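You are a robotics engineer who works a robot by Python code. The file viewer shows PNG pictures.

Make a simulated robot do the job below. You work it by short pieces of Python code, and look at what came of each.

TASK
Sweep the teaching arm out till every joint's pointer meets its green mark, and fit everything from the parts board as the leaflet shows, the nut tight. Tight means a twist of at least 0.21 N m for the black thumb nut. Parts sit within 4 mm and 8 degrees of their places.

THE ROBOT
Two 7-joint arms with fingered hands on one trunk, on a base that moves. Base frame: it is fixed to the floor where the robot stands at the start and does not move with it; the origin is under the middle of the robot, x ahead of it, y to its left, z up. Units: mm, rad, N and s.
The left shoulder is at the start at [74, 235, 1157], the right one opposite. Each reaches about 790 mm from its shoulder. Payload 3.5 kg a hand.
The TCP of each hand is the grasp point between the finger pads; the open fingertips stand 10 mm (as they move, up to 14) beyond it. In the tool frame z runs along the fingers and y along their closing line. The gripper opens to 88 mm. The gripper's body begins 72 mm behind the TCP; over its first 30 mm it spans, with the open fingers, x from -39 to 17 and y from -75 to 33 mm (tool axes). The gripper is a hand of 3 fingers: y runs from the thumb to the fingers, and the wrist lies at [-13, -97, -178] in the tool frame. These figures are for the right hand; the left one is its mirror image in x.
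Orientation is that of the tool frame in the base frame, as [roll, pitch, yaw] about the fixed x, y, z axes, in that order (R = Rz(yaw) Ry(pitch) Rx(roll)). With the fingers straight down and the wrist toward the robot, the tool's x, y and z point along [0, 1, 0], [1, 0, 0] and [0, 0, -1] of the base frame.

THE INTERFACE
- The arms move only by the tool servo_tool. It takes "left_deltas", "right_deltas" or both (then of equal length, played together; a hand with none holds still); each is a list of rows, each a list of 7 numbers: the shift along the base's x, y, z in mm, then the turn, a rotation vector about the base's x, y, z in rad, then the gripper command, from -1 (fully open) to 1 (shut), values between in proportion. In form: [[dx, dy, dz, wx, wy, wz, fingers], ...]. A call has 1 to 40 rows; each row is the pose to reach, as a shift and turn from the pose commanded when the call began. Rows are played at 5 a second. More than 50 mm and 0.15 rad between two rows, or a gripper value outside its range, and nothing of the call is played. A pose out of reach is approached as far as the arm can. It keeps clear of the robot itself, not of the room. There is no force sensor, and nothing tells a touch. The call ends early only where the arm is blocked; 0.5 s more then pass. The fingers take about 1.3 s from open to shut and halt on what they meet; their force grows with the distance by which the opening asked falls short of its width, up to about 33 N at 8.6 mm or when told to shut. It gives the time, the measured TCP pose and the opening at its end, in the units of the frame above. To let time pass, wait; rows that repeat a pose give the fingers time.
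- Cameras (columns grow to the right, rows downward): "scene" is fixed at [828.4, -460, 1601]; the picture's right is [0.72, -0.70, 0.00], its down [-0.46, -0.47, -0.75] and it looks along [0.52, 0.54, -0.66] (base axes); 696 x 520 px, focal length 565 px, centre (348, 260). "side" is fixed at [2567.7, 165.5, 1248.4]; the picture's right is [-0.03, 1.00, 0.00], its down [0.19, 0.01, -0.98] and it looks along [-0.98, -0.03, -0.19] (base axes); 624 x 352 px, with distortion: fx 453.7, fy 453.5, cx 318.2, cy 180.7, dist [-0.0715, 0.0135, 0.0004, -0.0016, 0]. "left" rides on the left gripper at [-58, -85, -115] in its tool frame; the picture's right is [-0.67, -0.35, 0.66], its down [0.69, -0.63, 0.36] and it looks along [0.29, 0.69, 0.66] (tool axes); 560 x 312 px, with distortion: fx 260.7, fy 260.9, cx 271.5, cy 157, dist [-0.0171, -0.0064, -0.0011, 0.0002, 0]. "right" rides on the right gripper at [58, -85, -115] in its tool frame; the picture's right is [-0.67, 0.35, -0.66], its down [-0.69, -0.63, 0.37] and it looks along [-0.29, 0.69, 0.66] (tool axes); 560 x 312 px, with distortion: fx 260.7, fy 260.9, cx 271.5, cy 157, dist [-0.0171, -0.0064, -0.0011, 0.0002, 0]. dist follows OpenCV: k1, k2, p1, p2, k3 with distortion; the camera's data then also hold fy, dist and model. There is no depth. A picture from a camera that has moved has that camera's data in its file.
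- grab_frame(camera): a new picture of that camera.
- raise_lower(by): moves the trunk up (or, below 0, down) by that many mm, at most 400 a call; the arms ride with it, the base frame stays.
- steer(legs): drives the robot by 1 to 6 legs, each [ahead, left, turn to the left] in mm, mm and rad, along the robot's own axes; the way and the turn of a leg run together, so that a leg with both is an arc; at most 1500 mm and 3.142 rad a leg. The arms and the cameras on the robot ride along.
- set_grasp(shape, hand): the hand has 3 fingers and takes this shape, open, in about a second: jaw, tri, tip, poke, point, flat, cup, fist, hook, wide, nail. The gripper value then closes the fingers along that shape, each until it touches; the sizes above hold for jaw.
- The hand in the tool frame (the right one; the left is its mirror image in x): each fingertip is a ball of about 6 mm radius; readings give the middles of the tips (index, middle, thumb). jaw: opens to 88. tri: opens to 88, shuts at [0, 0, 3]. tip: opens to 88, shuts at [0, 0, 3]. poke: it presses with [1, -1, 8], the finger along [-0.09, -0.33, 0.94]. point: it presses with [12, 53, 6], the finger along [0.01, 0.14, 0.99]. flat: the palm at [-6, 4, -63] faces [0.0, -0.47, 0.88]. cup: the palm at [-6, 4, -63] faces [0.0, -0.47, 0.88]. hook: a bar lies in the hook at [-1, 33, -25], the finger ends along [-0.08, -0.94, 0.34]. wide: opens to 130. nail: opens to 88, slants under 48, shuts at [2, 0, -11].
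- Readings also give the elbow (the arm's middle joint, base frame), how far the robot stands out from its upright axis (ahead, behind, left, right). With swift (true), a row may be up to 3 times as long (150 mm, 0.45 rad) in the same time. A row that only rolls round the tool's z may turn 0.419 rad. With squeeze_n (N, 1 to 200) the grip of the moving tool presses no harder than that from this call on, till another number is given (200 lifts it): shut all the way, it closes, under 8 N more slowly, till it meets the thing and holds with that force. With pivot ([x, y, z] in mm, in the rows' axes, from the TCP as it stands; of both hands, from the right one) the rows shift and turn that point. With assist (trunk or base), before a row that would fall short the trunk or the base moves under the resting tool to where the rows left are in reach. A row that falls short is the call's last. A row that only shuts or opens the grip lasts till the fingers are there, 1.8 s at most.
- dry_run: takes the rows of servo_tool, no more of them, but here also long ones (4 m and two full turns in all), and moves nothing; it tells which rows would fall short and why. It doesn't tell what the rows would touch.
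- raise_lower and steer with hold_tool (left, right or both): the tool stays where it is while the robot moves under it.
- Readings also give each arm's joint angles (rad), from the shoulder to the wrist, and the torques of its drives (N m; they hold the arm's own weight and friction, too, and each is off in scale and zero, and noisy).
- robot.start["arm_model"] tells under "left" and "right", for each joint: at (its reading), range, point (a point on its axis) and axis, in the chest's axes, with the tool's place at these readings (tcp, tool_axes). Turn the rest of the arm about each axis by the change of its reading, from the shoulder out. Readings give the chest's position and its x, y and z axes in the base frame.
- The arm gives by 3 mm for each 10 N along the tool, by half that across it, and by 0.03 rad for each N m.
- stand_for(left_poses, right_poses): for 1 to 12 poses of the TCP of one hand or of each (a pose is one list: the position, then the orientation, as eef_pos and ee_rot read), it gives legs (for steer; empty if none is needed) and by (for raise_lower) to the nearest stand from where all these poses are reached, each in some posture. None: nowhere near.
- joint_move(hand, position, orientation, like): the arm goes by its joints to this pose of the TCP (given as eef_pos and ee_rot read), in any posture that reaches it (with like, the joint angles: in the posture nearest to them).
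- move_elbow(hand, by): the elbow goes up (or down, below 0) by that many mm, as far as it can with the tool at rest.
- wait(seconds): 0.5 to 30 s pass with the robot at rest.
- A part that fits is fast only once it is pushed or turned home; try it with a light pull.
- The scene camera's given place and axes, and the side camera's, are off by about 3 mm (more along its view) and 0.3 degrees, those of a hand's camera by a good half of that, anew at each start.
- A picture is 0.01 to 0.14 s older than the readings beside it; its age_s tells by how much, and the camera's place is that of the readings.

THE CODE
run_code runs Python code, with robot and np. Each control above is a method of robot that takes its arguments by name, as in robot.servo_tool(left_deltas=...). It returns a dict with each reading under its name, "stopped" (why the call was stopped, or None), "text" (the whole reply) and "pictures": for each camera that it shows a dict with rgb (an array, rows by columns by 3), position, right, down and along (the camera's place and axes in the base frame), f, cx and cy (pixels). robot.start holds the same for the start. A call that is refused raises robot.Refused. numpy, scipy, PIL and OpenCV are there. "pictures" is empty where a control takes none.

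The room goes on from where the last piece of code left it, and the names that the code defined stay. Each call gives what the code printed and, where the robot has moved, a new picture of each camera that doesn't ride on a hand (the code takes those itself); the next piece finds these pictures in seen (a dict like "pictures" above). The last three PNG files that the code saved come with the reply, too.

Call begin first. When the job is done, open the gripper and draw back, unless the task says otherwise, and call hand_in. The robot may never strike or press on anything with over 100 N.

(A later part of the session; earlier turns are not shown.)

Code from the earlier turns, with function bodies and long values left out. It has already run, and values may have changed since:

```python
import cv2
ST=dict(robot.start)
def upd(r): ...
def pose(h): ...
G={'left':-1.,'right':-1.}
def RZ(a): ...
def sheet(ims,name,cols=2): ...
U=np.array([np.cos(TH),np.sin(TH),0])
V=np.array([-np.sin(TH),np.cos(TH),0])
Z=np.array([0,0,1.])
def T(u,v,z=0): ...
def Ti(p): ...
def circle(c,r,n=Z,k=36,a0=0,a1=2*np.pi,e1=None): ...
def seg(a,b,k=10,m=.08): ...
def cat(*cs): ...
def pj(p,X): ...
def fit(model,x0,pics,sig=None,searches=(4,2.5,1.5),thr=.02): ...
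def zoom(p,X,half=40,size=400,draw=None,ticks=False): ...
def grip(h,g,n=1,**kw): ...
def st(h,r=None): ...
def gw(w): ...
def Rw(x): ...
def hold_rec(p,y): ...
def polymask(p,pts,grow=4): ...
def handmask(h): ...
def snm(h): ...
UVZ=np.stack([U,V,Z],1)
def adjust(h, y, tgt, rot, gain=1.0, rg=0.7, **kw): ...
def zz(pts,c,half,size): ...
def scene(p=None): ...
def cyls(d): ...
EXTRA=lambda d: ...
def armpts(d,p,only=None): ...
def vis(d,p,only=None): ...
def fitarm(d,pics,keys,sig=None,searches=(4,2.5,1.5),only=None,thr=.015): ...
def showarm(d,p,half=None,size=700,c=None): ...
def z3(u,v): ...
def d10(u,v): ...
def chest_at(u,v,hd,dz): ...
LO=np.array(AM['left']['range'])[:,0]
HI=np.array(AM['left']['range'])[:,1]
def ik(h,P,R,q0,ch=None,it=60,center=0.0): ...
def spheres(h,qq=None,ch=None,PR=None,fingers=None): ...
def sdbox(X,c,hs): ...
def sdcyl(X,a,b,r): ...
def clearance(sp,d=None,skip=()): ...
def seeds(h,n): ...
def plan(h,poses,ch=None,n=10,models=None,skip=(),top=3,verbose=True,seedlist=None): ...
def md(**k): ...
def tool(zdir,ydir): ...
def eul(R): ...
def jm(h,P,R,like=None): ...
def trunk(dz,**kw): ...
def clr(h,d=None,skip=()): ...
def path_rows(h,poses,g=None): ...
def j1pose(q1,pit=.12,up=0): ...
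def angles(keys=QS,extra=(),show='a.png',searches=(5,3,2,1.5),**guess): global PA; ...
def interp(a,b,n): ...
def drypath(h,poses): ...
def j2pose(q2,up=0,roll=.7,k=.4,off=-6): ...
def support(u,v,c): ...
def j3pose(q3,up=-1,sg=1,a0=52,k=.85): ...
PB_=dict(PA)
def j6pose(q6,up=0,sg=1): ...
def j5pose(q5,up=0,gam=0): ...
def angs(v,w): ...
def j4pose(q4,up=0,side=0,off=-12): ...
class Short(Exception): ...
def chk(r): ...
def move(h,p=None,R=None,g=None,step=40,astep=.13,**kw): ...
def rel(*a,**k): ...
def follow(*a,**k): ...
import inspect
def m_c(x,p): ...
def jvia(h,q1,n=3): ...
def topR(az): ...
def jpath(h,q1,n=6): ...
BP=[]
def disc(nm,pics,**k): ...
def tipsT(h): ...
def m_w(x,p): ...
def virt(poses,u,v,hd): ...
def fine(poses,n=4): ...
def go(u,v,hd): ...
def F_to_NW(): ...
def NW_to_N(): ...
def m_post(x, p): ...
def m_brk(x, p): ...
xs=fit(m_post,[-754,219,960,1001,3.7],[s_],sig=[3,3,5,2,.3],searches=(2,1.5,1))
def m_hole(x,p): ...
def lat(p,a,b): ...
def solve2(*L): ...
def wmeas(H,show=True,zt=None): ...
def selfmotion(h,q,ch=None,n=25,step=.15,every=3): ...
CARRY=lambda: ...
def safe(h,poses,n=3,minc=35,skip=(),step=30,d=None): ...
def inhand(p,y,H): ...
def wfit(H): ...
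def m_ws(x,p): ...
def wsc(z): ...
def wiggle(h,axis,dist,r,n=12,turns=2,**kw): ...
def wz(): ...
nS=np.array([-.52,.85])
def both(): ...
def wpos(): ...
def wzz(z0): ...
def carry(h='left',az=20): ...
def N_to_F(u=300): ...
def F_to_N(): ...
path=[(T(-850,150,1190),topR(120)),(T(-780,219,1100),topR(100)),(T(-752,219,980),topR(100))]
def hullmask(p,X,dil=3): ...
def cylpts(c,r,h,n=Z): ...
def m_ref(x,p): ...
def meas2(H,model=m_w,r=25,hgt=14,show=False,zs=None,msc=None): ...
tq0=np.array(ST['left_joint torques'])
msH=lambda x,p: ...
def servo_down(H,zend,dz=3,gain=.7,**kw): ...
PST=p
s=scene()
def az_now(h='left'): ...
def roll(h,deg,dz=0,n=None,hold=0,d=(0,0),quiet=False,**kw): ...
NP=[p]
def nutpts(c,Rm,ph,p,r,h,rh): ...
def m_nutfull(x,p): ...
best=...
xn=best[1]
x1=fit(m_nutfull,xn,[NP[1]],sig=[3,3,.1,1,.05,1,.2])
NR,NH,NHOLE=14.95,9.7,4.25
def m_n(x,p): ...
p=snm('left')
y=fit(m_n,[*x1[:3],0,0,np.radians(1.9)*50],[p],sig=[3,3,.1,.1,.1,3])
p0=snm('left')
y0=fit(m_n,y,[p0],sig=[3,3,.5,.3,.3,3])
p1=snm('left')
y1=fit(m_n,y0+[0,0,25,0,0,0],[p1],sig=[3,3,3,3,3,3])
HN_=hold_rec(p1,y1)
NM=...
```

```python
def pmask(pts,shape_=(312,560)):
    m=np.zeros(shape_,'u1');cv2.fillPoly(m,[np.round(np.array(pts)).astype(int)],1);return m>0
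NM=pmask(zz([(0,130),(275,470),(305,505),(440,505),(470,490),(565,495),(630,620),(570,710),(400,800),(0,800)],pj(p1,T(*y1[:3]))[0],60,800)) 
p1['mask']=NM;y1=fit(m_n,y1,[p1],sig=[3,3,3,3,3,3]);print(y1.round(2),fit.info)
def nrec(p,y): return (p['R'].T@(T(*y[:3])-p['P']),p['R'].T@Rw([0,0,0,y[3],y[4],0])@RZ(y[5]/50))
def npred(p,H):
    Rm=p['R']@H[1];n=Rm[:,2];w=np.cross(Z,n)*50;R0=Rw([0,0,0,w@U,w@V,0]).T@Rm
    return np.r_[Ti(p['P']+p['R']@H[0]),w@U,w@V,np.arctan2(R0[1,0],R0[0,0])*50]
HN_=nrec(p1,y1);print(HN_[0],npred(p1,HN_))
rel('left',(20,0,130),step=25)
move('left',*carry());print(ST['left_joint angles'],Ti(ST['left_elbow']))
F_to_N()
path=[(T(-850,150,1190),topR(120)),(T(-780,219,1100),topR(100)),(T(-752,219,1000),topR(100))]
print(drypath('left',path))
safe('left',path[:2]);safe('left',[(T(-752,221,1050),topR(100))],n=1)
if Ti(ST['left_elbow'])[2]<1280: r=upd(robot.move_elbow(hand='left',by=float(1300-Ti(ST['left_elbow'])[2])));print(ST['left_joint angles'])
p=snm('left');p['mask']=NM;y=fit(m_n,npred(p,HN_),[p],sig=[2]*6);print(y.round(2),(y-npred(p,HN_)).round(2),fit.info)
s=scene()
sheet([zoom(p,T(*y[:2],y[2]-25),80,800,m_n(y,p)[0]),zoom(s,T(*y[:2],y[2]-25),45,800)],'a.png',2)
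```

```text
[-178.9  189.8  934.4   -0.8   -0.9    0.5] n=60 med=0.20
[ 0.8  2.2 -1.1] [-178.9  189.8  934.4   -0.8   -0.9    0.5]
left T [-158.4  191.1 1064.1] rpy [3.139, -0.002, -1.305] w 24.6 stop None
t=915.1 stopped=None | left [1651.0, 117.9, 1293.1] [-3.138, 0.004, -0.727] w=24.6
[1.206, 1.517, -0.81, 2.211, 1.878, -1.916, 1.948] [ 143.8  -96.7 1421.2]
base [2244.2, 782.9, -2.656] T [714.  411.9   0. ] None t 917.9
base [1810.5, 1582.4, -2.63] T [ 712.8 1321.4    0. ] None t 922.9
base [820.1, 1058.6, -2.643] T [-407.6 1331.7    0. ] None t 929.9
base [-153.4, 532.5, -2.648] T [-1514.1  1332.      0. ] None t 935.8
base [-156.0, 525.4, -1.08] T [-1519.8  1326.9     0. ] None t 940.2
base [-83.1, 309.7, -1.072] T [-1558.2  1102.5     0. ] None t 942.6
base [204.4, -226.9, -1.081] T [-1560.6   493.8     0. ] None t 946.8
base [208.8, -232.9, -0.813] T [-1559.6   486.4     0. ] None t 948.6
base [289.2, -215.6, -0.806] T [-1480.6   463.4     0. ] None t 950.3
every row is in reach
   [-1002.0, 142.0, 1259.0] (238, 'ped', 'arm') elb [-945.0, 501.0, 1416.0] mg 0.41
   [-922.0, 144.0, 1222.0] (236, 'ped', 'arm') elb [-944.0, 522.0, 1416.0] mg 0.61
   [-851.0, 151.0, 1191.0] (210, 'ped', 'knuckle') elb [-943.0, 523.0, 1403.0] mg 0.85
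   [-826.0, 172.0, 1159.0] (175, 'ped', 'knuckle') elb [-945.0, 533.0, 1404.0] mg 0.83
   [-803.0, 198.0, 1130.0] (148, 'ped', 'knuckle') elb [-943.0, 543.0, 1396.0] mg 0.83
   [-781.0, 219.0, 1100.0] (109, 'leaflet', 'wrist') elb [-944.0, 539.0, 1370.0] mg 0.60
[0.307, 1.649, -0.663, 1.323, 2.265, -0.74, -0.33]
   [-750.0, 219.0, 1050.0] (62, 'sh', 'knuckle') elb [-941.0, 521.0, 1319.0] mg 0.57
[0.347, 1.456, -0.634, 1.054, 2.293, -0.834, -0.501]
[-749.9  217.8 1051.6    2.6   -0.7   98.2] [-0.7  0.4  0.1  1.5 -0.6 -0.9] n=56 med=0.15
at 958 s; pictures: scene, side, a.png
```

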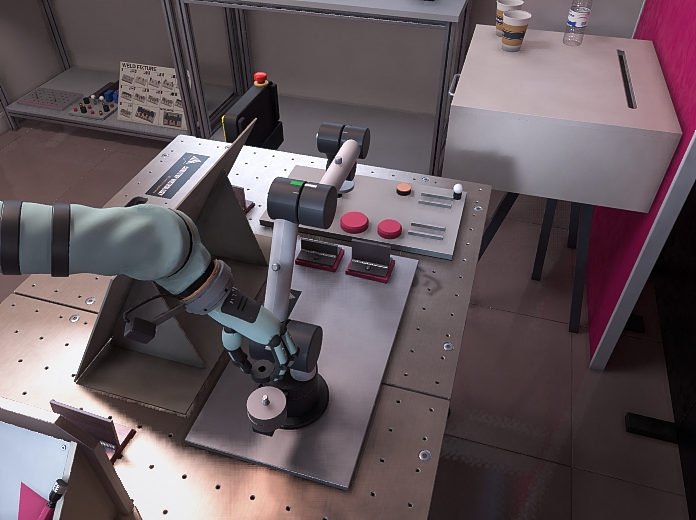

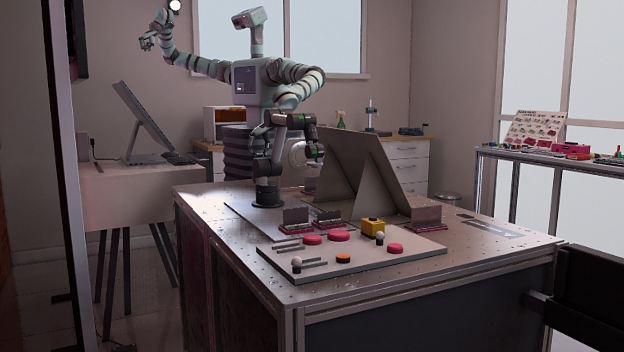

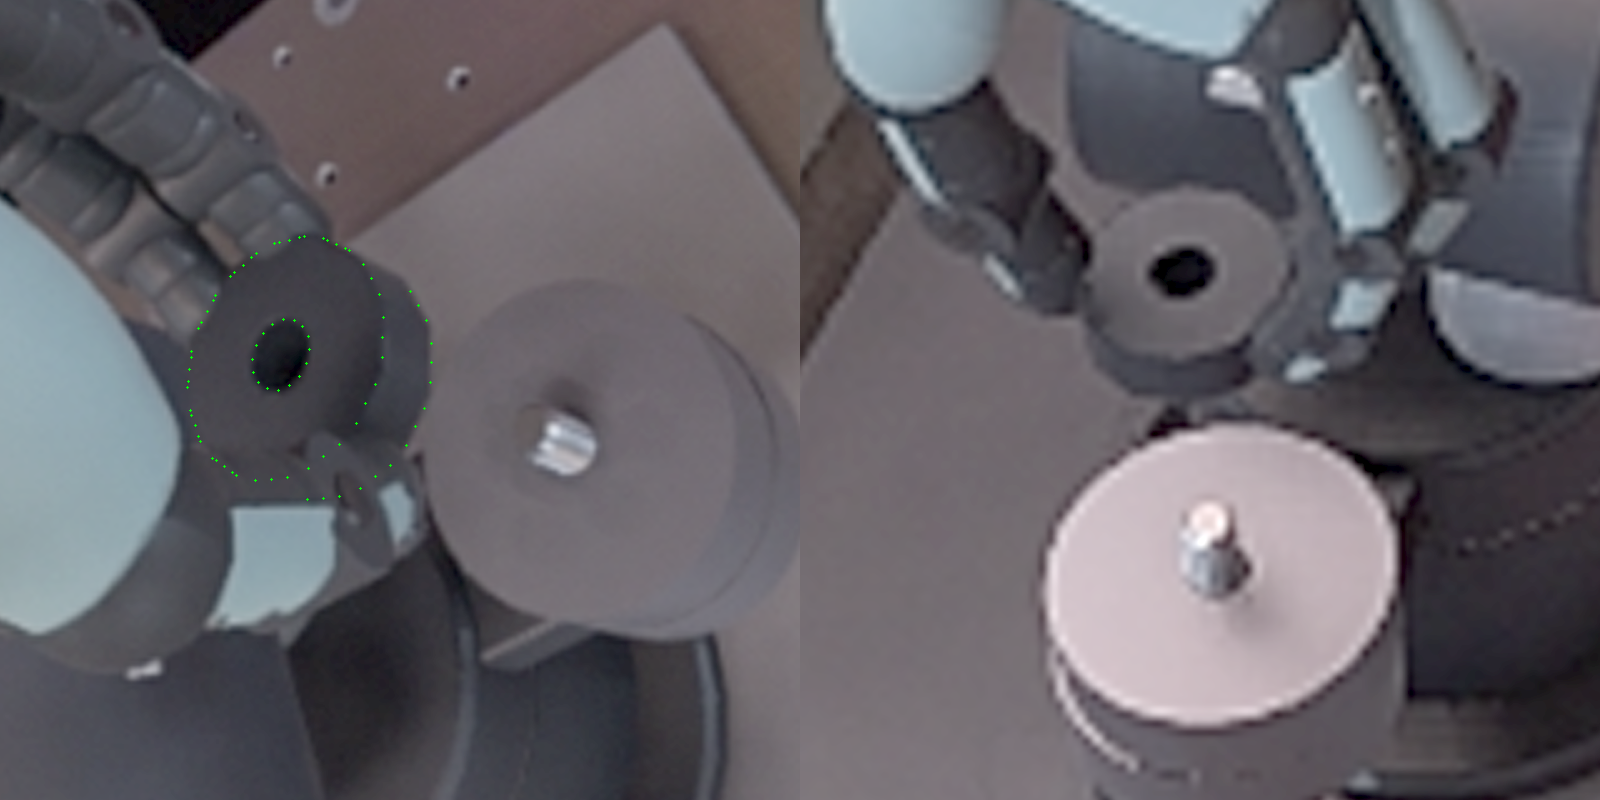

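```python
ZW=988.4
def m_top(x,p): return circle(T(*x[:3]),25,k=72)
q=dict(p);q['mask']=p['mask']|hullmask(p,cylpts(T(*y[:3]),15,10))
b=fit(m_top,[-752,218,ZW],[q],sig=[2,2,.05]);print(b.round(2),fit.info)
xst=fit(m_post,[b[0],b[1],ZW,1001,3.9],[p],sig=[2,2,.05,.5,.3],searches=(2,1.5));print(xst.round(2),fit.info)
b2=fit(m_top,[-752,218,ZW],[PST],sig=[2,2,.05]);xst2=fit(m_post,[b2[0],b2[1],ZW,1001,3.9],[PST],sig=[2,2,.05,.5,.3],searches=(2,1.5));print((xst2[:2]-b2[:2]).round(2),fit.info)
xs2=fit(m_post,[-752.2,218.4,ZW,1001,3.8],[s],sig=[2,2,.05,.3,.3],searches=(2,1.5,1));print('scene stud',xs2.round(2),fit.info,lat(s,xs2,xs))
print('hand lat weight->stud',lat(p,b,xst),lat(PST,b2,xst2))
WOFF=solve2((nS,.65),lat(p,b,xst));print(WOFF)
def meas3(H,show=False,mask=None):
    p=snm('left');p['mask']=NM if mask is None else mask;y=fit(m_n,npred(p,H),[p],sig=[1.5]*6);i1=fit.info
    q=dict(p);q['mask']=p['mask']|hullmask(p,cylpts(T(*y[:3]),15,10))|handmask('left')
    b=fit(m_top,[-752.5,218,ZW],[q],sig=[2,2,.05],searches=(3,2,1.5));i2=fit.info
    s=scene();ys=fit(msH,[*y[:3]],[s],sig=[3,3,.05],searches=(3,2,1.5))
    tilt=np.array([-y[4],y[3]])/50*7;yb=y.copy();yb[:2]+=tilt;hb=ys.copy();hb[:2]+=tilt
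    L=[lat(p,yb,np.r_[b[:2]+WOFF,y[2]]),lat(s,hb,xs)];d=solve2(*L)
    o=s['position'];d_=T(*ys[:3])-o;t=np.linalg.norm((T(xs[0]-d[0],xs[1]-d[1],0)-o)[:2])/np.linalg.norm(d_[:2]);zz_=(o+d_*t)[2]
    print('y',y.round(2).tolist(),i1,'| ref',b[:2].round(2).tolist(),i2,'| sc',fit.info,'z %.2f'%zz_,'| lat %.2f %.2f'%(L[0][1],L[1][1]),'-> d',d.round(2).tolist(),(np.array(ST['left_joint torques'])-tq0).round(2).tolist())
    if show: sheet([zoom(p,T(*y[:2],y[2]-10),60,800,np.r_[m_n(y,p)[0],m_top(b,p)[0]]),zoom(s,T(*y[:2],y[2]-10),35,800)],'a.png',2)
    return y,d,p,zz_
y,d,p,z=meas3(HN_);HN_=nrec(p,y)
adjust('left',np.r_[y[:5],0],[y[0]+d[0],y[1]+d[1],1033],[0,0,0],rg=.5,step=9)
y,d,p,z=meas3(HN_)
adjust('left',np.r_[y[:5],0],[y[0]+d[0],y[1]+d[1],1021],[0,0,0],rg=.4,step=6)
tq0=np.array(ST['left_joint torques'])
y,d,p,z=meas3(HN_,True)
```

```text
[-754.1  217.9  988.4] n=40 med=0.14
[-754.1  218.5  988.4 1001.     4. ] n=31 med=0.11
[0.  1.1] n=26 med=0.13
scene stud [-752.8  217.5  988.4 1001.1    3.7] n=32 med=0.31 (array([-0.5,  0.9]), 0.37503039282984957)
hand lat weight->stud (array([0.7, 0.7]), 0.3869776421533424) (array([0.6, 0.8]), 0.8389076377659305)
[-0.1  0.7]
y [-749.8, 217.71, 1051.48, 2.37, -0.74, 98.59] n=56 med=0.16 | ref [-754.09, 217.91] n=39 med=0.16 | sc n=20 med=0.12 z 1053.17 | lat -2.82 1.93 -> d [-3.87, -0.09] [-0.82, 0.24, -0.44, -1.28, -0.2, -0.07, 0.07]
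left T [-754.   219.1 1031.7] rpy [3.119, 0.014, 0.666] w 23.2 stop None
y [-754.37, 218.48, 1033.53, 1.22, -0.64, 98.9] n=63 med=0.18 | ref [-753.42, 218.32] n=29 med=0.15 | sc n=20 med=0.10 z 1034.60 | lat 0.80 -0.57 -> d [1.09, 0.0] [-0.31, -0.82, -0.55, -0.92, -0.11, -0.18, 0.03]
left T [-755.1  219.4 1020.2] rpy [3.106, 0.025, 0.666] w 23.2 stop None
y [-755.67, 219.44, 1022.41, 0.43, 0.39, 98.34] n=63 med=0.20 | ref [-754.31, 217.99] n=22 med=0.05 | sc n=20 med=0.10 z 1021.85 | lat 0.42 -0.42 -> d [0.66, -0.1] [0.0, 0.0, 0.0, 0.0, 0.0, 0.0, 0.0]
at 961 s; pictures: scene, side, a.png
```

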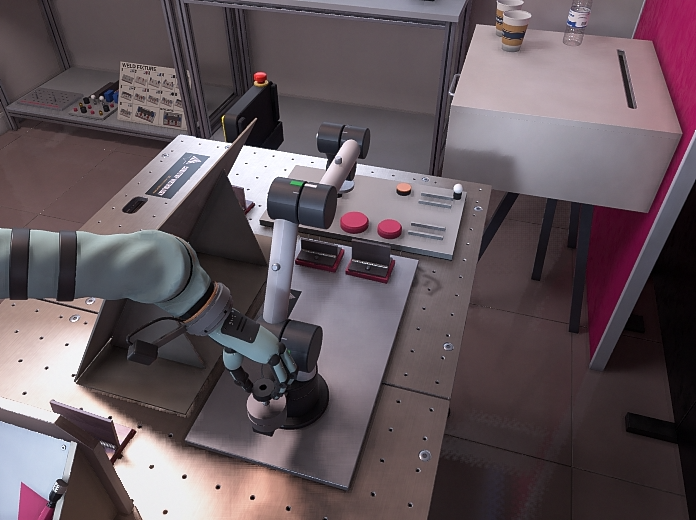

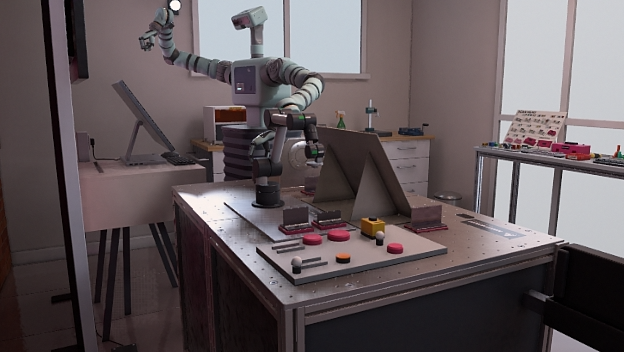

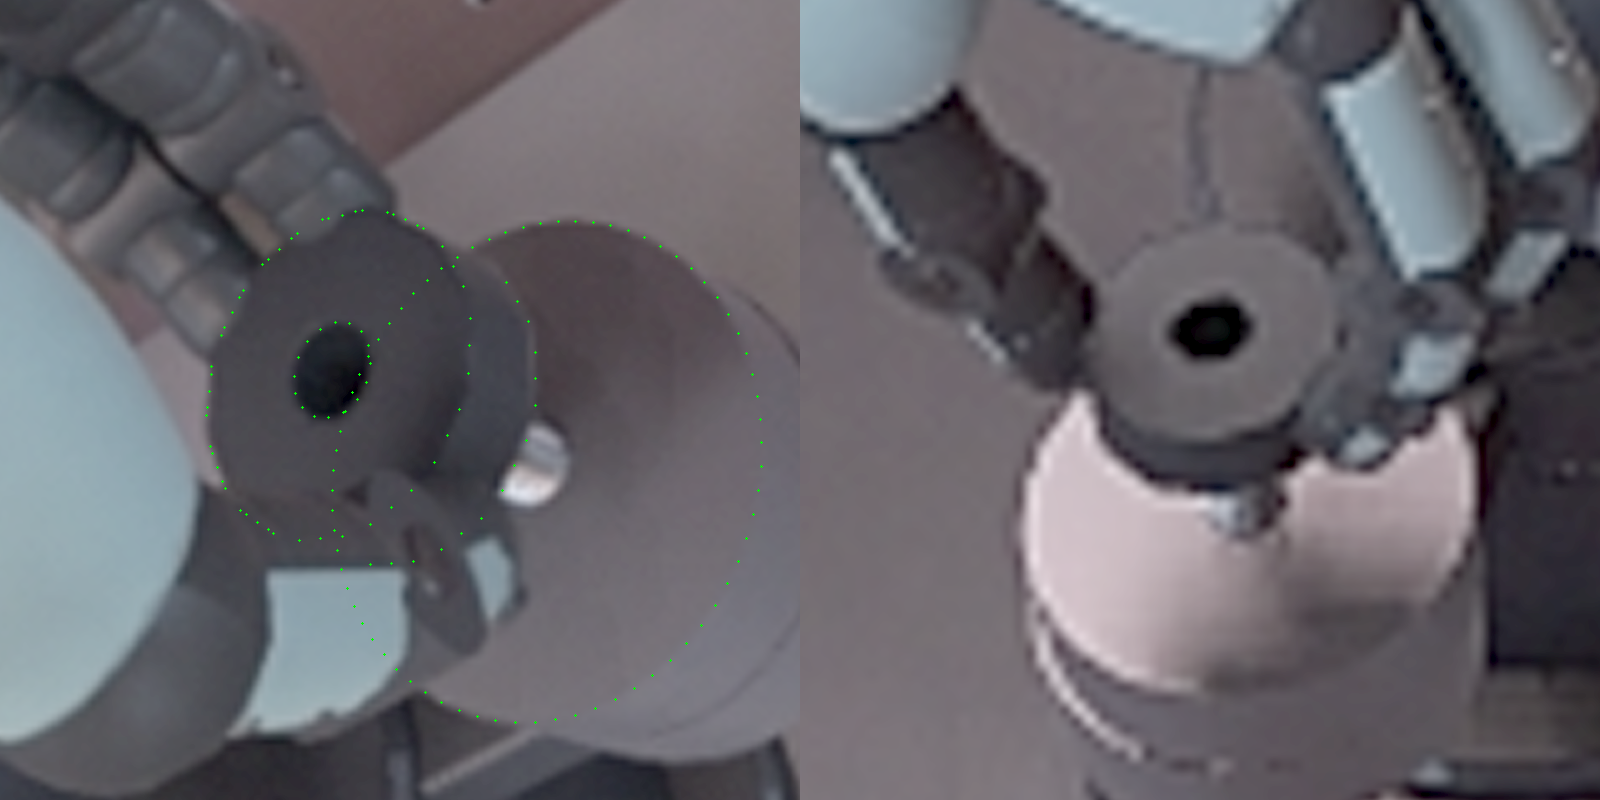

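```python
HN_=nrec(p,y)
for k in range(8):
    rel('left',(*np.clip(d*.7,-.7,.7),-2),n=2,hold=1,quiet=True)
    y,d,p,z1=meas3(HN_);dt=np.array(ST['left_joint torques'])-tq0
    if dt[1]<-2.5 or (z-z1<.6 and z1<1017): print('contact');break
    z=z1
y,d,p,z=meas3(HN_,True);st('left')
```

```text
y [-754.95, 219.44, 1020.44, 0.85, 0.28, 97.97] n=63 med=0.24 | ref [-753.42, 218.0] n=22 med=0.15 | sc n=20 med=0.17 z 1019.67 | lat 0.50 -0.27 -> d [0.62, 0.06] [0.42, -0.25, -0.12, -0.24, 0.08, -0.02, -0.02]
y [-752.81, 219.78, 1017.9, 0.62, 0.65, 98.0] n=63 med=0.18 | ref [-753.13, 218.44] n=28 med=0.15 | sc n=20 med=0.07 z 1018.02 | lat -0.74 0.44 -> d [-0.94, -0.06] [0.54, -0.97, -0.14, 0.0, 0.05, -0.03, -0.02]
y [-754.26, 219.69, 1015.85, 0.71, 0.7, 98.3] n=64 med=0.25 | ref [-753.56, 217.86] n=30 med=0.11 | sc n=20 med=0.08 z 1016.00 | lat -0.32 -0.45 -> d [0.03, -0.51] [-0.07, -1.1, -0.08, -0.27, 0.02, -0.01, -0.04]
y [-753.51, 218.71, 1014.62, 0.7, 0.49, 98.27] n=63 med=0.23 | ref [-752.43, 217.3] n=31 med=0.07 | sc n=20 med=0.13 z 1014.16 | lat 0.22 -0.22 -> d [0.34, -0.05] [0.67, -1.25, 0.15, -0.52, 0.16, -0.15, -0.07]
y [-755.01, 219.61, 1012.82, 0.86, 0.64, 98.34] n=63 med=0.28 | ref [-753.74, 218.22] n=32 med=0.09 | sc n=20 med=0.10 z 1012.18 | lat 0.38 0.05 -> d [0.3, 0.24] [0.54, -0.2, -0.04, -0.22, 0.1, 0.0, 0.02]
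y [-755.0, 218.85, 1011.29, 1.02, 0.76, 98.31] n=63 med=0.24 | ref [-753.9, 217.7] n=32 med=0.15 | sc n=20 med=0.15 z 1010.95 | lat 0.41 0.09 -> d [0.3, 0.28] [0.66, -0.08, -0.02, -0.09, 0.12, -0.01, -0.01]
y [-754.75, 219.85, 1010.17, 2.13, 0.48, 98.36] n=58 med=0.22 | ref [-752.9, 217.28] n=34 med=0.09 | sc n=20 med=0.11 z 1007.78 | lat -0.13 -0.32 -> d [0.11, -0.31] [0.82, 0.61, -0.09, -0.13, -0.03, 0.19, -0.03]
y [-754.12, 219.17, 1009.2, 1.33, 0.47, 97.94] n=60 med=0.18 | ref [-752.88, 217.22] n=34 med=0.09 | sc n=20 med=0.14 z 1007.72 | lat -0.09 -0.20 -> d [0.06, -0.2] [0.99, -2.38, -0.28, -0.24, 0.1, 0.26, -0.02]
contact
y [-754.29, 219.34, 1009.46, 1.36, 0.57, 98.56] n=61 med=0.20 | ref [-752.89, 217.22] n=34 med=0.10 | sc n=20 med=0.13 z 1007.80 | lat -0.07 -0.20 -> d [0.07, -0.19] [0.99, -2.38, -0.28, -0.24, 0.1, 0.26, -0.02]
left T [-752.9  219.4 1005.3] rpy [3.108, 0.023, 0.666] w 23.2 stop None
at 967 s; pictures: scene, side, a.png
```

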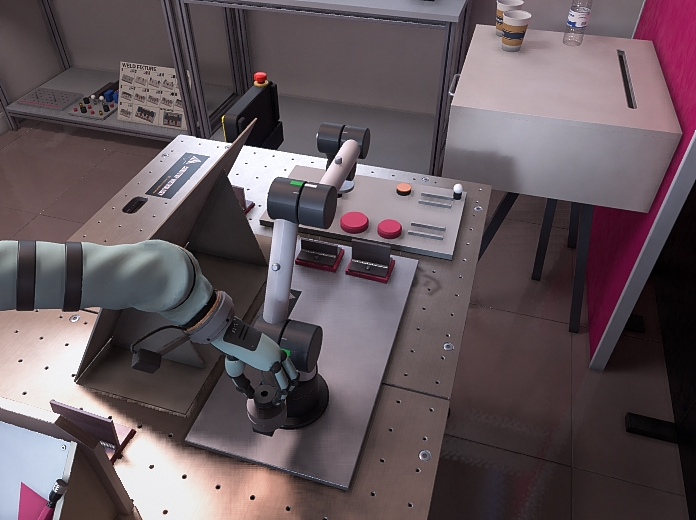

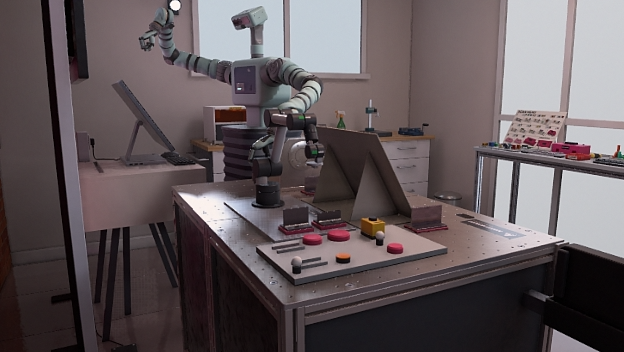

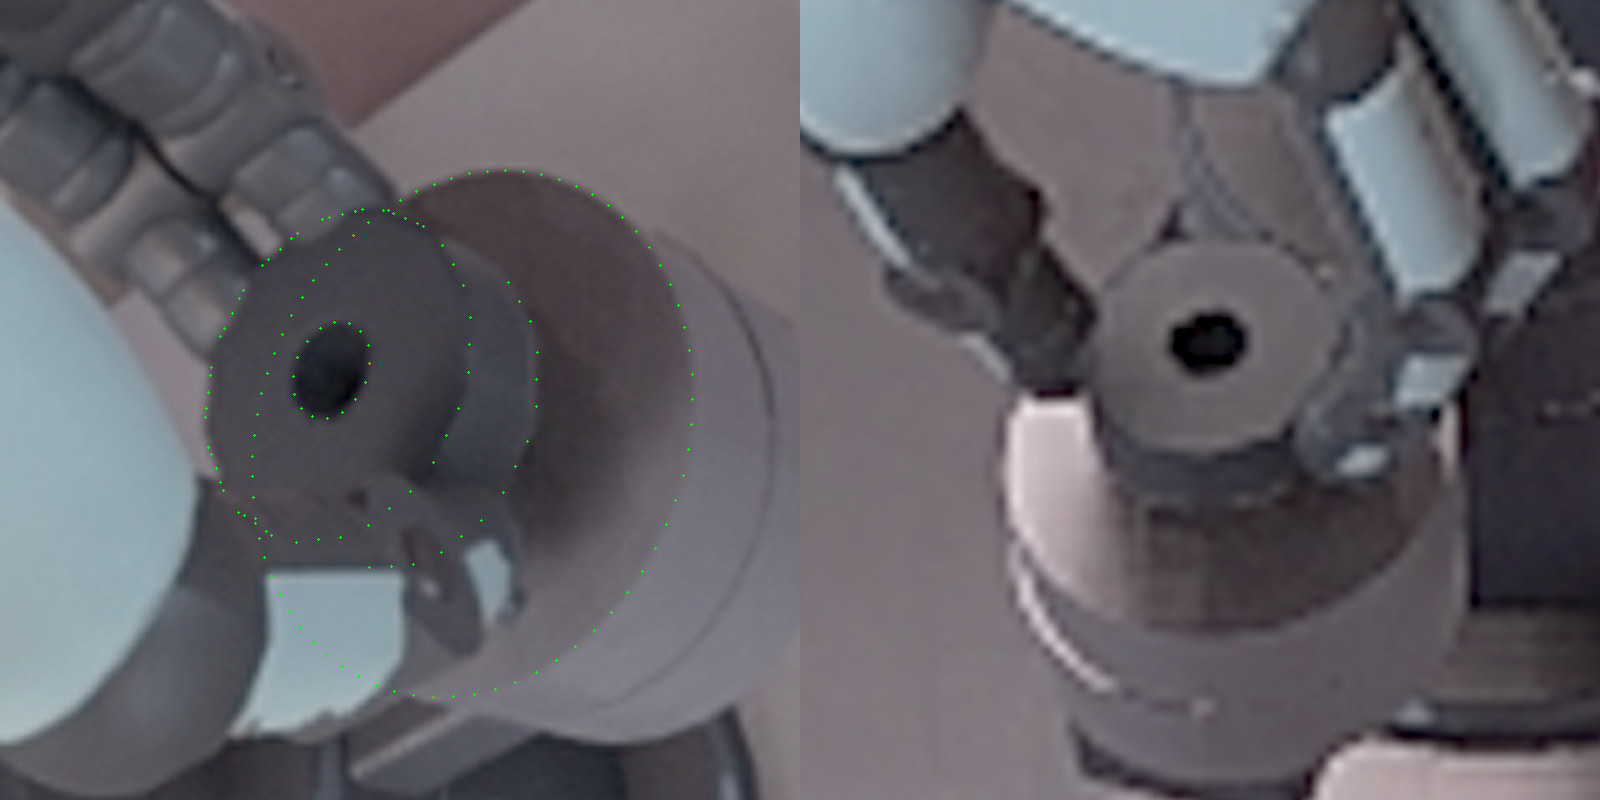

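```python
AX=np.array([-753.0,218.3])
def nutpose(az,z):
    R=topR(az);return T(*AX,z)-R@np.array([.3,1.8,0]),R
def nfollow(az0,az1,z0,z1,n=None,hold=0,quiet=False,**kw):
    n=n or int(np.ceil(abs(az1-az0)/10));P0,R0=nutpose(az0,z0);rows=[]
    for t in np.linspace(0,1,n+1)[1:]:
        P,R=nutpose(az0+(az1-az0)*t,z0+(z1-z0)*t);rows.append(list(map(float,np.r_[P-P0,0,0,np.radians((az1-az0)*t),G['left']])))
    rows+=[rows[-1]]*hold
    r=upd(robot.servo_tool(left_deltas=rows,**kw));P,R=pose('left');q=np.array(ST['left_joint angles'])
    if not quiet: print('az %.1f'%az_now(),'dev',((P-nutpose(az1,z1)[0])@UVZ).round(1).tolist(),'w',ST['left_grip_width'],clr('left',PB_,['post']),'elb',Ti(ST['left_elbow']).round().tolist(),'mg %.2f'%np.minimum(q-LO,HI-q).min(),ST['left_joint torques'],'t',ST['time'])
    return chk(r)
def nutz(z0=1005):
    s=scene();ys=fit(msH,[xs[0],xs[1],z0],[s],sig=[3,3,.05],searches=(2.5,2,1.5))
    o=s['position'];d_=T(*ys[:3])-o;t=np.linalg.norm((T(xs[0],xs[1],0)-o)[:2])/np.linalg.norm(d_[:2]);return round(float((o+d_*t)[2]),2),round(lat(s,ys,xs)[1],2),fit.info
rel('left',(0,0,1.2),n=1)
grip('left',gw(38),2)
move('left',*nutpose(100,1007),step=5,astep=.03)
print(nutz(1007.7))
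def nutfit(z0,show=None):
    p=snm('left');best=None
    for ph in (0,10,20):
        y=fit(m_n,[*AX,z0,0,0,np.radians(ph)*50],[p],sig=[2,2,.05,.1,.1,8]);m=float(fit.info.split('=')[-1])
        if best is None or m<best[0]: best=(m,y)
    y=best[1];y[5]=(y[5]/50)%(np.pi/6)*50
    print('  nut',y[:3].round(2).tolist(),'phase %.1f'%np.degrees(y[5]/50),best[0],'tool',(p['R'].T@(T(*y[:3])-p['P'])).round(2).tolist());return y,p
y,p=nutfit(1007.7)
nfollow(100,160,1007,1007);nfollow(160,220,1007,1007)
y2,p2=nutfit(1007.7)
sheet([zoom(p,T(*y[:3]),70,800,m_n(y,p)[0]),zoom(p2,T(*y2[:3]),70,800,m_n(y2,p2)[0])],'a.png',2)
```

```text
left T [-753.   219.6 1005.4] rpy [3.108, 0.023, 0.666] w 23.2 stop None
t=969.5 stopped=None | left [1044.0, -83.7, 1006.4] [-3.137, -0.005, 0.674] w=37.9
(1007.9, 0.03, 'n=20 med=0.10')
  nut [-754.55, 218.56, 1007.7] phase 24.3 0.23 tool [-0.41, 1.61, -1.59]
az 160.0 dev [0.6, -0.2, 0.1] w 37.9 (19, 'sh', 'knuckle') elb [-938.0, 497.0, 1327.0] mg 1.10 [7.06, 17.08, 6.23, -1.04, -0.2, -0.03, 0.12] t 971.2
az 220.1 dev [1.1, 0.2, -0.9] w 37.5 (22, 'sh', 'knuckle') elb [-961.0, 404.0, 1287.0] mg 0.43 [9.24, 15.51, 4.93, -0.03, -0.35, -0.19, 0.09] t 973.5
  nut [-753.64, 218.49, 1007.7] phase 0.1 0.2 tool [1.08, 0.4, -1.46]
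at 973 s; pictures: scene, side, a.png
```

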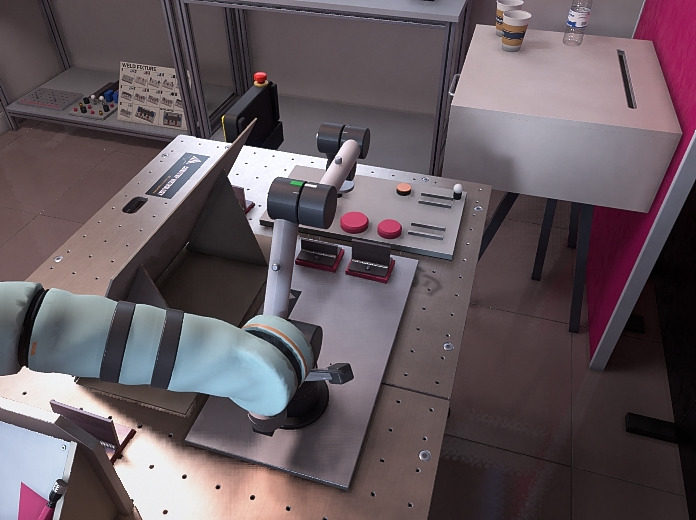

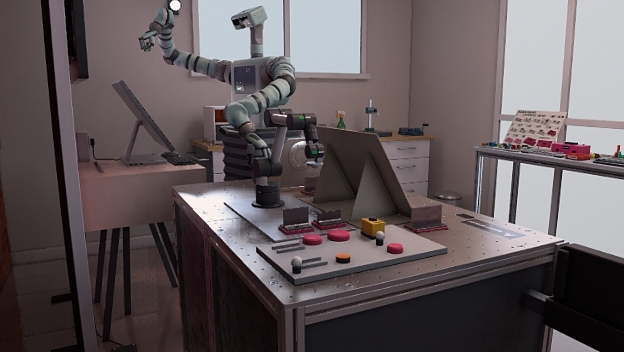

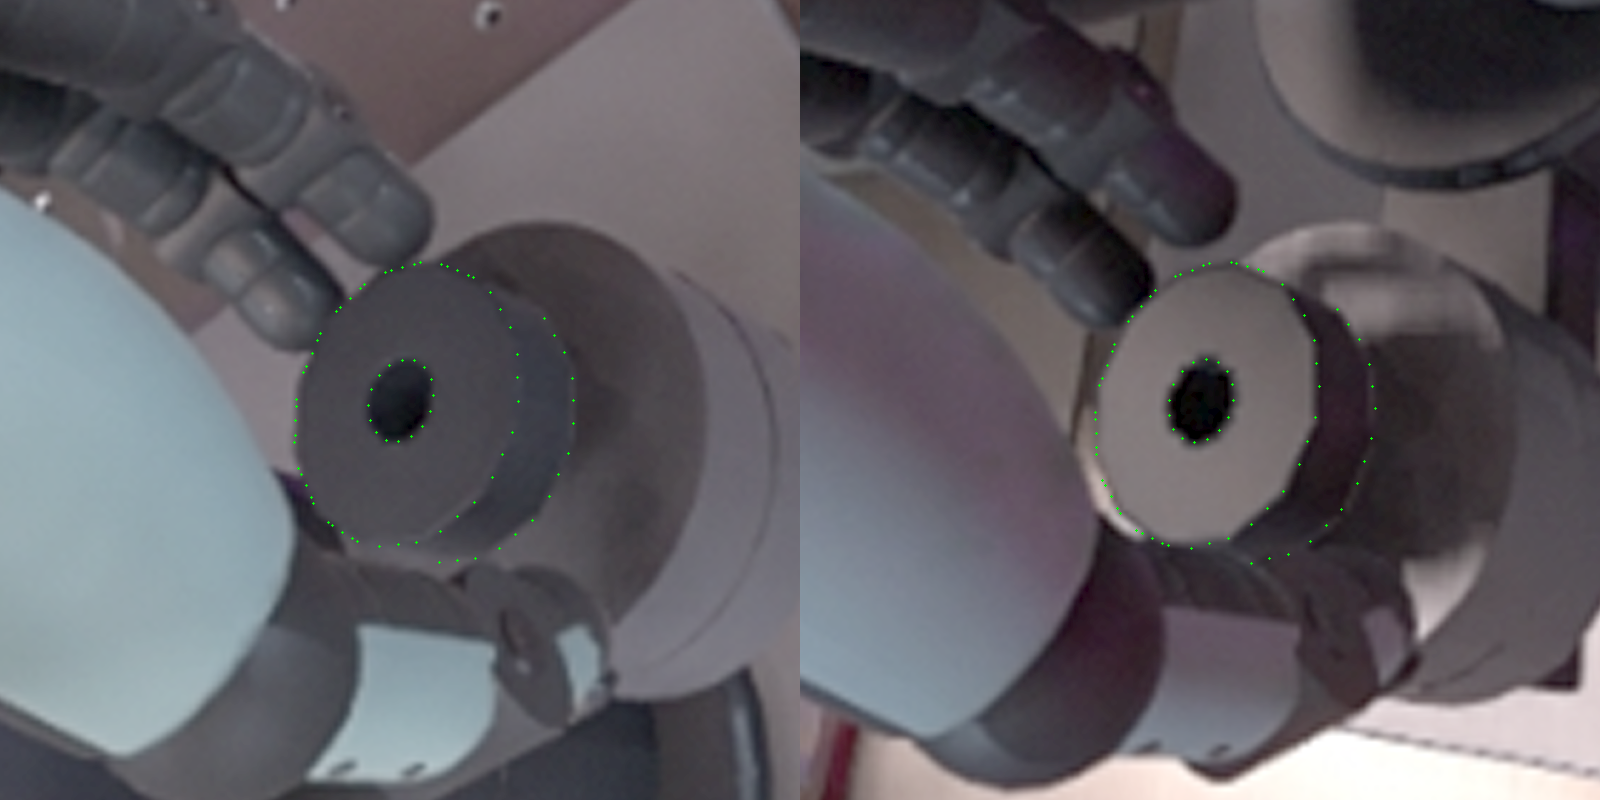

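```python
rel('left',(-.6,0,0),n=1,quiet=True)
grip('left',1,1,squeeze_n=12);print(ST['left_grip_width'],ST['left_joint torques'])
nfollow(220,190,1007,1005.5);nfollow(190,160,1005.5,1005.4);nfollow(160,130,1005.4,1005.3);nfollow(130,100,1005.3,1005.2)
print(nutz(1007.5));y,p=nutfit(1007.5)
grip('left',gw(40),2);print(ST['left_joint torques']);print(nutz(1007.5));y2,p2=nutfit(1007.5)
sheet([zoom(p,T(*y[:3]),70,800,m_n(y,p)[0]),zoom(p2,T(*y2[:3]),70,800,m_n(y2,p2)[0])],'a.png',2)
```

```text
21.9 [10.56, 14.38, 5.29, 0.3, -0.14, -0.1, 0.04]
az 189.7 dev [-0.3, 0.7, 0.2] w 21.8 (17, 'sh', 'knuckle') elb [-944.0, 457.0, 1306.0] mg 0.82 [8.34, 14.18, 6.7, 0.81, 0.09, 0.38, 0.14] t 977.1
az 159.9 dev [-0.6, -0.1, 0.2] w 21.1 (18, 'sh', 'knuckle') elb [-940.0, 495.0, 1331.0] mg 1.11 [6.19, 16.15, 5.1, -0.13, 0.18, -0.07, 0.04] t 978.2
az 130.2 dev [-0.1, -0.5, 0.7] w 21.3 (24, 'sh', 'knuckle') elb [-939.0, 508.0, 1339.0] mg 1.05 [4.85, 17.38, 4.15, -0.99, 0.03, -0.21, 0.0] t 979.1
az 99.9 dev [-1.6, -0.3, -1.1] w 21.4 (34, 'sh', 'knuckle') elb [-945.0, 512.0, 1299.0] mg 0.55 [5.17, 19.02, 4.95, -0.99, -0.03, -0.04, 0.08] t 980.1
(1007.4, -0.09, 'n=20 med=0.15')
  nut [-754.83, 219.59, 1007.5] phase 23.4 0.19 tool [0.66, 0.13, -2.72]
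[6.27, 19.8, 5.8, -0.4, 0.22, 0.26, 0.06]
(1007.39, -0.02, 'n=20 med=0.14')
  nut [-754.72, 219.42, 1007.5] phase 20.7 0.2 tool [0.71, 0.16, -2.8]
at 982 s; pictures: scene, side, a.png
```

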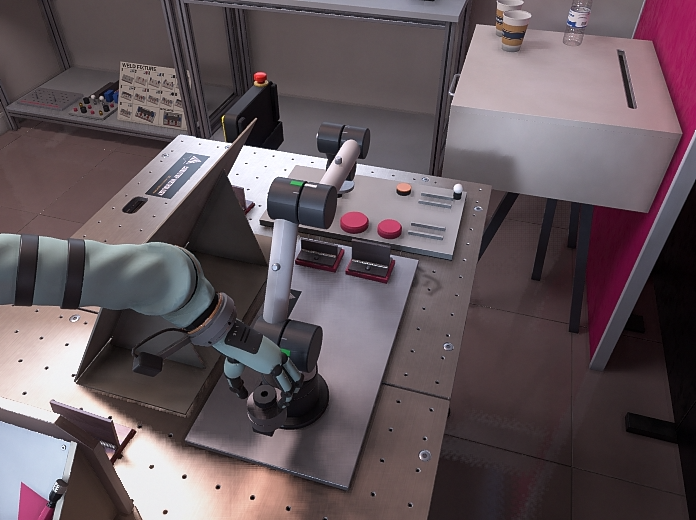

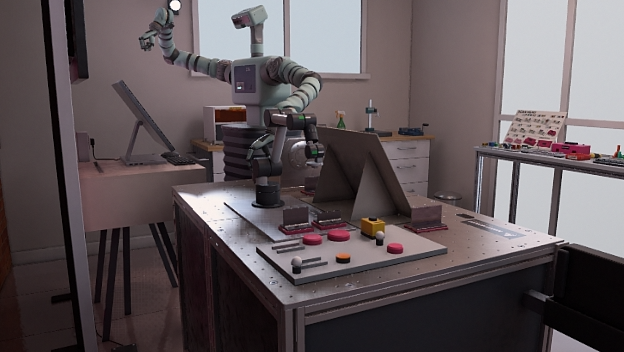

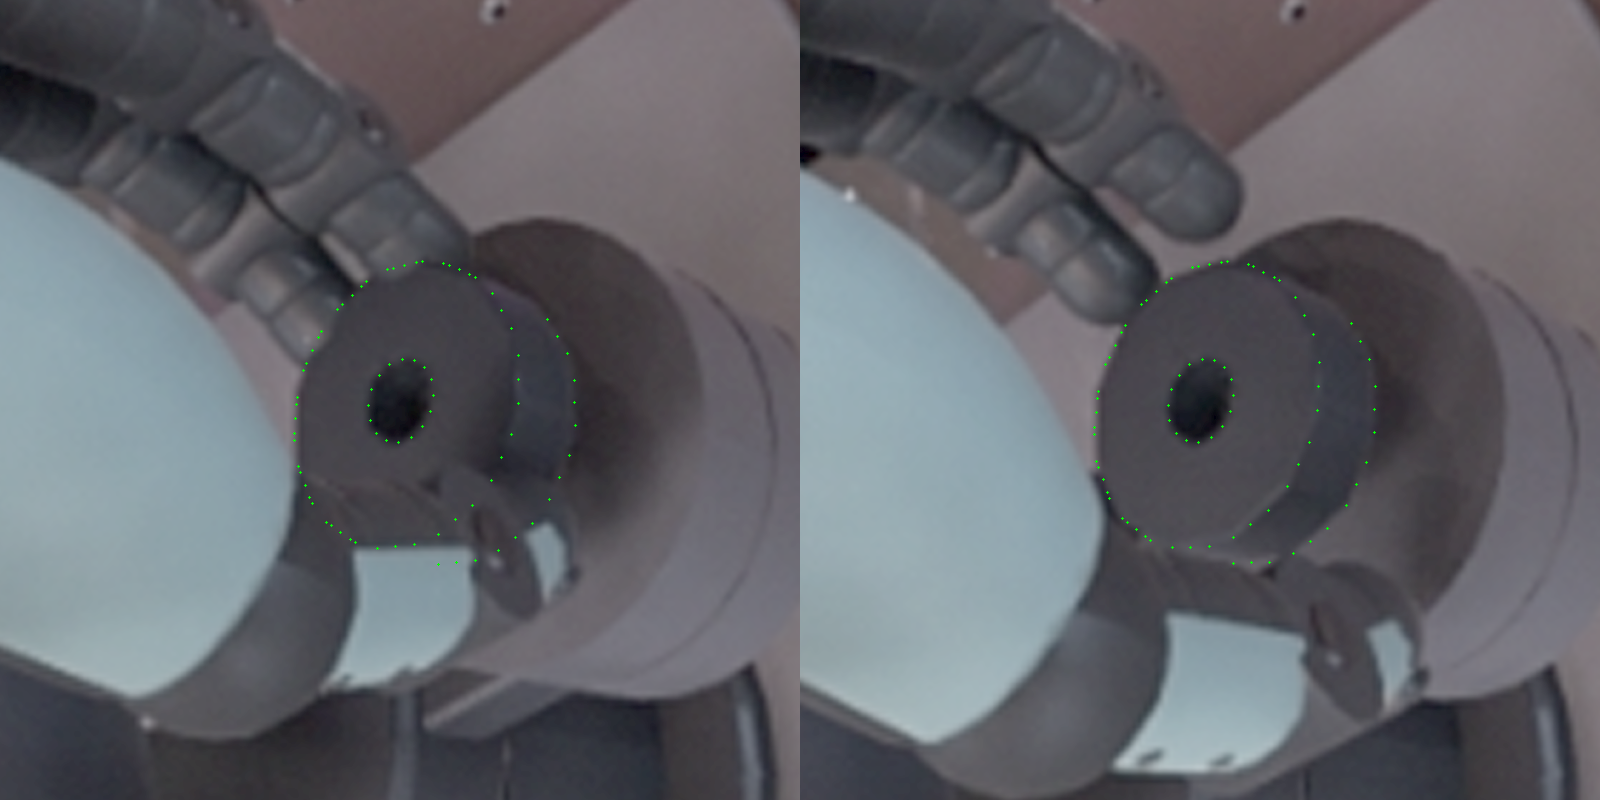

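```python
zc=1005.2;zn=1007.4
def stroke(zn,sq=12,press=.6,verbose=False):
    global zc
    zg=zn-1.3
    nfollow(100,220,zc,zg,n=10,quiet=True)
    # take out drift of the commanded pose
    e=(nutpose(220,zg)[0]-pose('left')[0])@UVZ;STROKE.append(e)
    grip('left',1,1,squeeze_n=sq);w0=ST['left_grip_width']
    nfollow(220,100,zg,zg-press,n=14,quiet=True);zc=zg-press
    tq=ST['left_joint torques'];w1=ST['left_grip_width'];dev=((pose('left')[0]-nutpose(100,zc)[0])@UVZ).round(1).tolist()
    grip('left',gw(40),2);r=nutz(zn-.4)
    print('z',r,'e220',e.round(1).tolist(),'dev100',dev,'w',w0,w1,'tq',tq[3:],'az %.1f'%az_now(),'elb',Ti(ST['left_elbow']).round().tolist(),'t',ST['time']);return r[0]
STROKE=[]
for k in range(5): zn=stroke(zn)
y2,p2=nutfit(zn)
sheet([zoom(p2,T(*y2[:3]),70,800,m_n(y2,p2)[0]),zoom(scene(),T(*y2[:3]),35,800)],'a.png',2)
```

```text
z (1007.68, -0.06, 'n=20 med=0.21') e220 [1.2, -0.1, -0.4] dev100 [0.3, 0.4, -1.4] w 22.3 22.0 tq [-0.74, 0.16, -0.21, 0.06] az 99.9 elb [-942.0, 508.0, 1300.0] t 990.4
z (1006.82, 0.02, 'n=20 med=0.21') e220 [0.6, -0.7, -0.3] dev100 [-1.8, -1.9, 0.5] w 24.8 21.5 tq [-2.8, -0.35, 0.58, -0.13] az 100.2 elb [-943.0, 505.0, 1307.0] t 999.5
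z (1006.37, -0.18, 'n=17 med=0.21') e220 [-0.0, 1.2, 0.4] dev100 [-1.7, -0.6, 0.4] w 24.8 22.2 tq [-2.22, -0.08, 0.23, -0.01] az 100.1 elb [-946.0, 507.0, 1309.0] t 1007.9
z (1006.07, -0.2, 'n=16 med=0.16') e220 [0.6, 0.0, 0.4] dev100 [-0.6, -1.0, -1.0] w 25.7 22.6 tq [-1.25, -0.04, 0.13, 0.06] az 99.9 elb [-941.0, 500.0, 1310.0] t 1016.4
z (1005.09, -0.35, 'n=20 med=0.19') e220 [-0.0, 0.9, 1.4] dev100 [-0.5, -1.4, 0.4] w 23.5 21.5 tq [-2.95, -0.28, 0.51, -0.11] az 100.0 elb [-945.0, 502.0, 1311.0] t 1024.8
  nut [-753.16, 218.76, 1005.1] phase 8.6 0.18 tool [-0.38, 2.05, -1.37]
at 1025 s; pictures: scene, side, a.png
```

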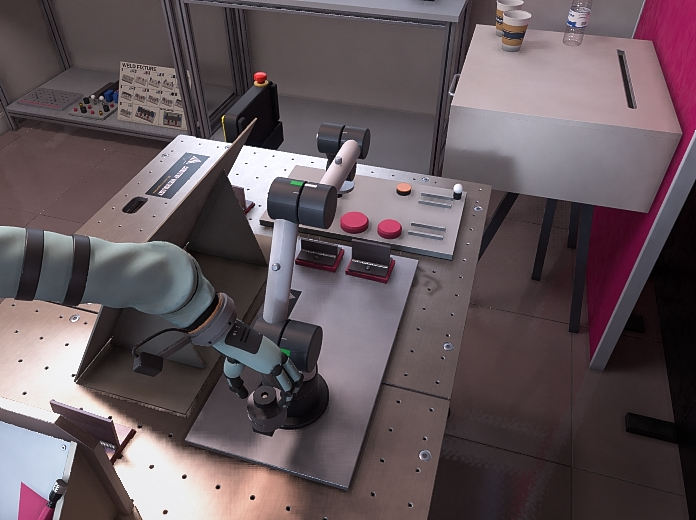

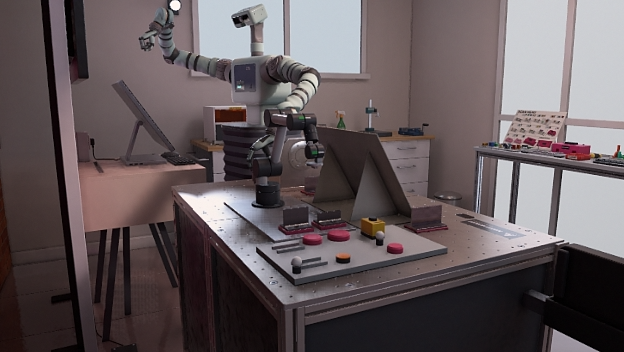

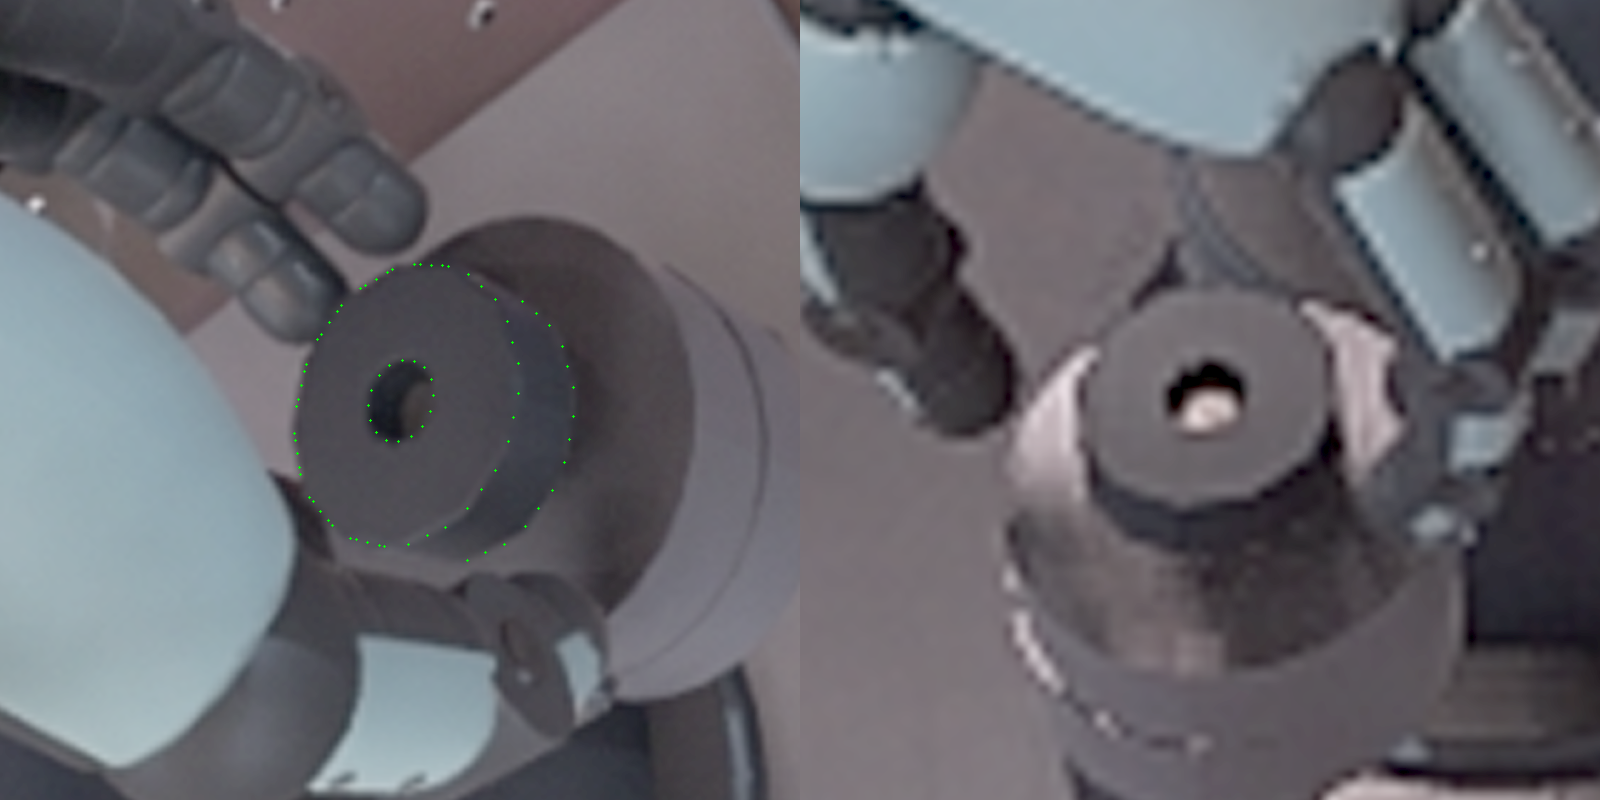

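```python
def nutpose(az,z):
    R=topR(az);return T(*AX,z)-R@np.array([.3,1.0,0]),R
R=pose('left')[1];dT=(R@np.array([-.5,1.0,0]))@UVZ;rel('left',dT,n=1,hold=1,quiet=True)
def nutrel(z0,p=None):
    p=p or snm('left');q=dict(p);q['mask']=p['mask']|hullmask(p,cylpts(T(*AX,z0),15.5,10))
    b=fit(m_top,[-753,218,ZW],[q],sig=[2,2,.05],searches=(3,2,1.5));c=b[:2]+WOFF;best=None
    q=dict(p);q['mask']=NM|hullmask(p,circle(T(*c,z0),3.2)[0],0) if ST['left_grip_width']<30 else p['mask']
    for ph in (0,10,20):
        y=fit(m_n,[*c,z0,0,0,np.radians(ph)*50],[q],sig=[.15,.15,3,.05,.05,8]);m=float(fit.info.split('=')[-1])
        if best is None or m<best[0]: best=(m,y)
    y=best[1];return round(float(y[2]),2),round(float(np.degrees(y[5]/50)%30),1),(p['R'].T@(T(*y[:3])-p['P'])).round(1).tolist(),best[0]
print(nutrel(1005))
def stroke(zn,sq=12,press=.5):
    global zc
    zg=zn-1.3
    nfollow(100,220,zc,zg,n=10,quiet=True)
    grip('left',1,1,squeeze_n=sq);w0=ST['left_grip_width'];t0=ST['left_joint torques']
    nfollow(220,100,zg,zg-press,n=14,quiet=True);zc=zg-press
    tq=ST['left_joint torques'];w1=ST['left_grip_width']
    grip('left',gw(40),2);r=nutrel(zn-.4)
    print('z',r,'w',w0,w1,'tq',tq[3:],'free',ST['left_joint torques'][3:],'az %.1f'%az_now(),'t',ST['time']);return r[0]
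for k in range(4): zn=stroke(zn)
y2,p2=nutfit(zn)
sheet([zoom(p2,T(*y2[:3]),70,800),zoom(scene(),T(*y2[:3]),35,800)],'a.png',2)
```

```text
(1004.72, 19.2, [-0.6, 0.7, -1.5], 0.26)
z (1004.3, 19.6, [0.5, 1.2, -2.3], 0.21) w 24.2 22.8 tq [-0.05, 0.18, -0.29, 0.17] free [-0.93, 0.18, 0.26, 0.07] az 100.1 t 1033.9
z (1004.0, 11.4, [0.4, 1.1, -1.7], 0.16) w 21.5 19.9 tq [-2.25, -0.1, 0.46, -0.08] free [-1.38, 0.23, 0.2, 0.07] az 100.1 t 1042.8
z (1003.6, 20.8, [0.6, 0.7, -1.4], 0.21) w 22.2 23.5 tq [-2.16, -0.01, 0.45, 0.01] free [-1.14, 0.21, 0.22, 0.05] az 100.0 t 1053.3
z (1003.13, 10.9, [-0.2, 0.5, -2.0], 0.2) w 26.7 23.3 tq [-1.1, 0.41, 0.34, 0.04] free [-1.29, 0.23, 0.23, 0.06] az 100.1 t 1062.5
  nut [-753.94, 219.72, 1003.13] phase 10.9 0.18 tool [-0.2, 0.44, -2.04]
at 1063 s; pictures: scene, side, a.png
```

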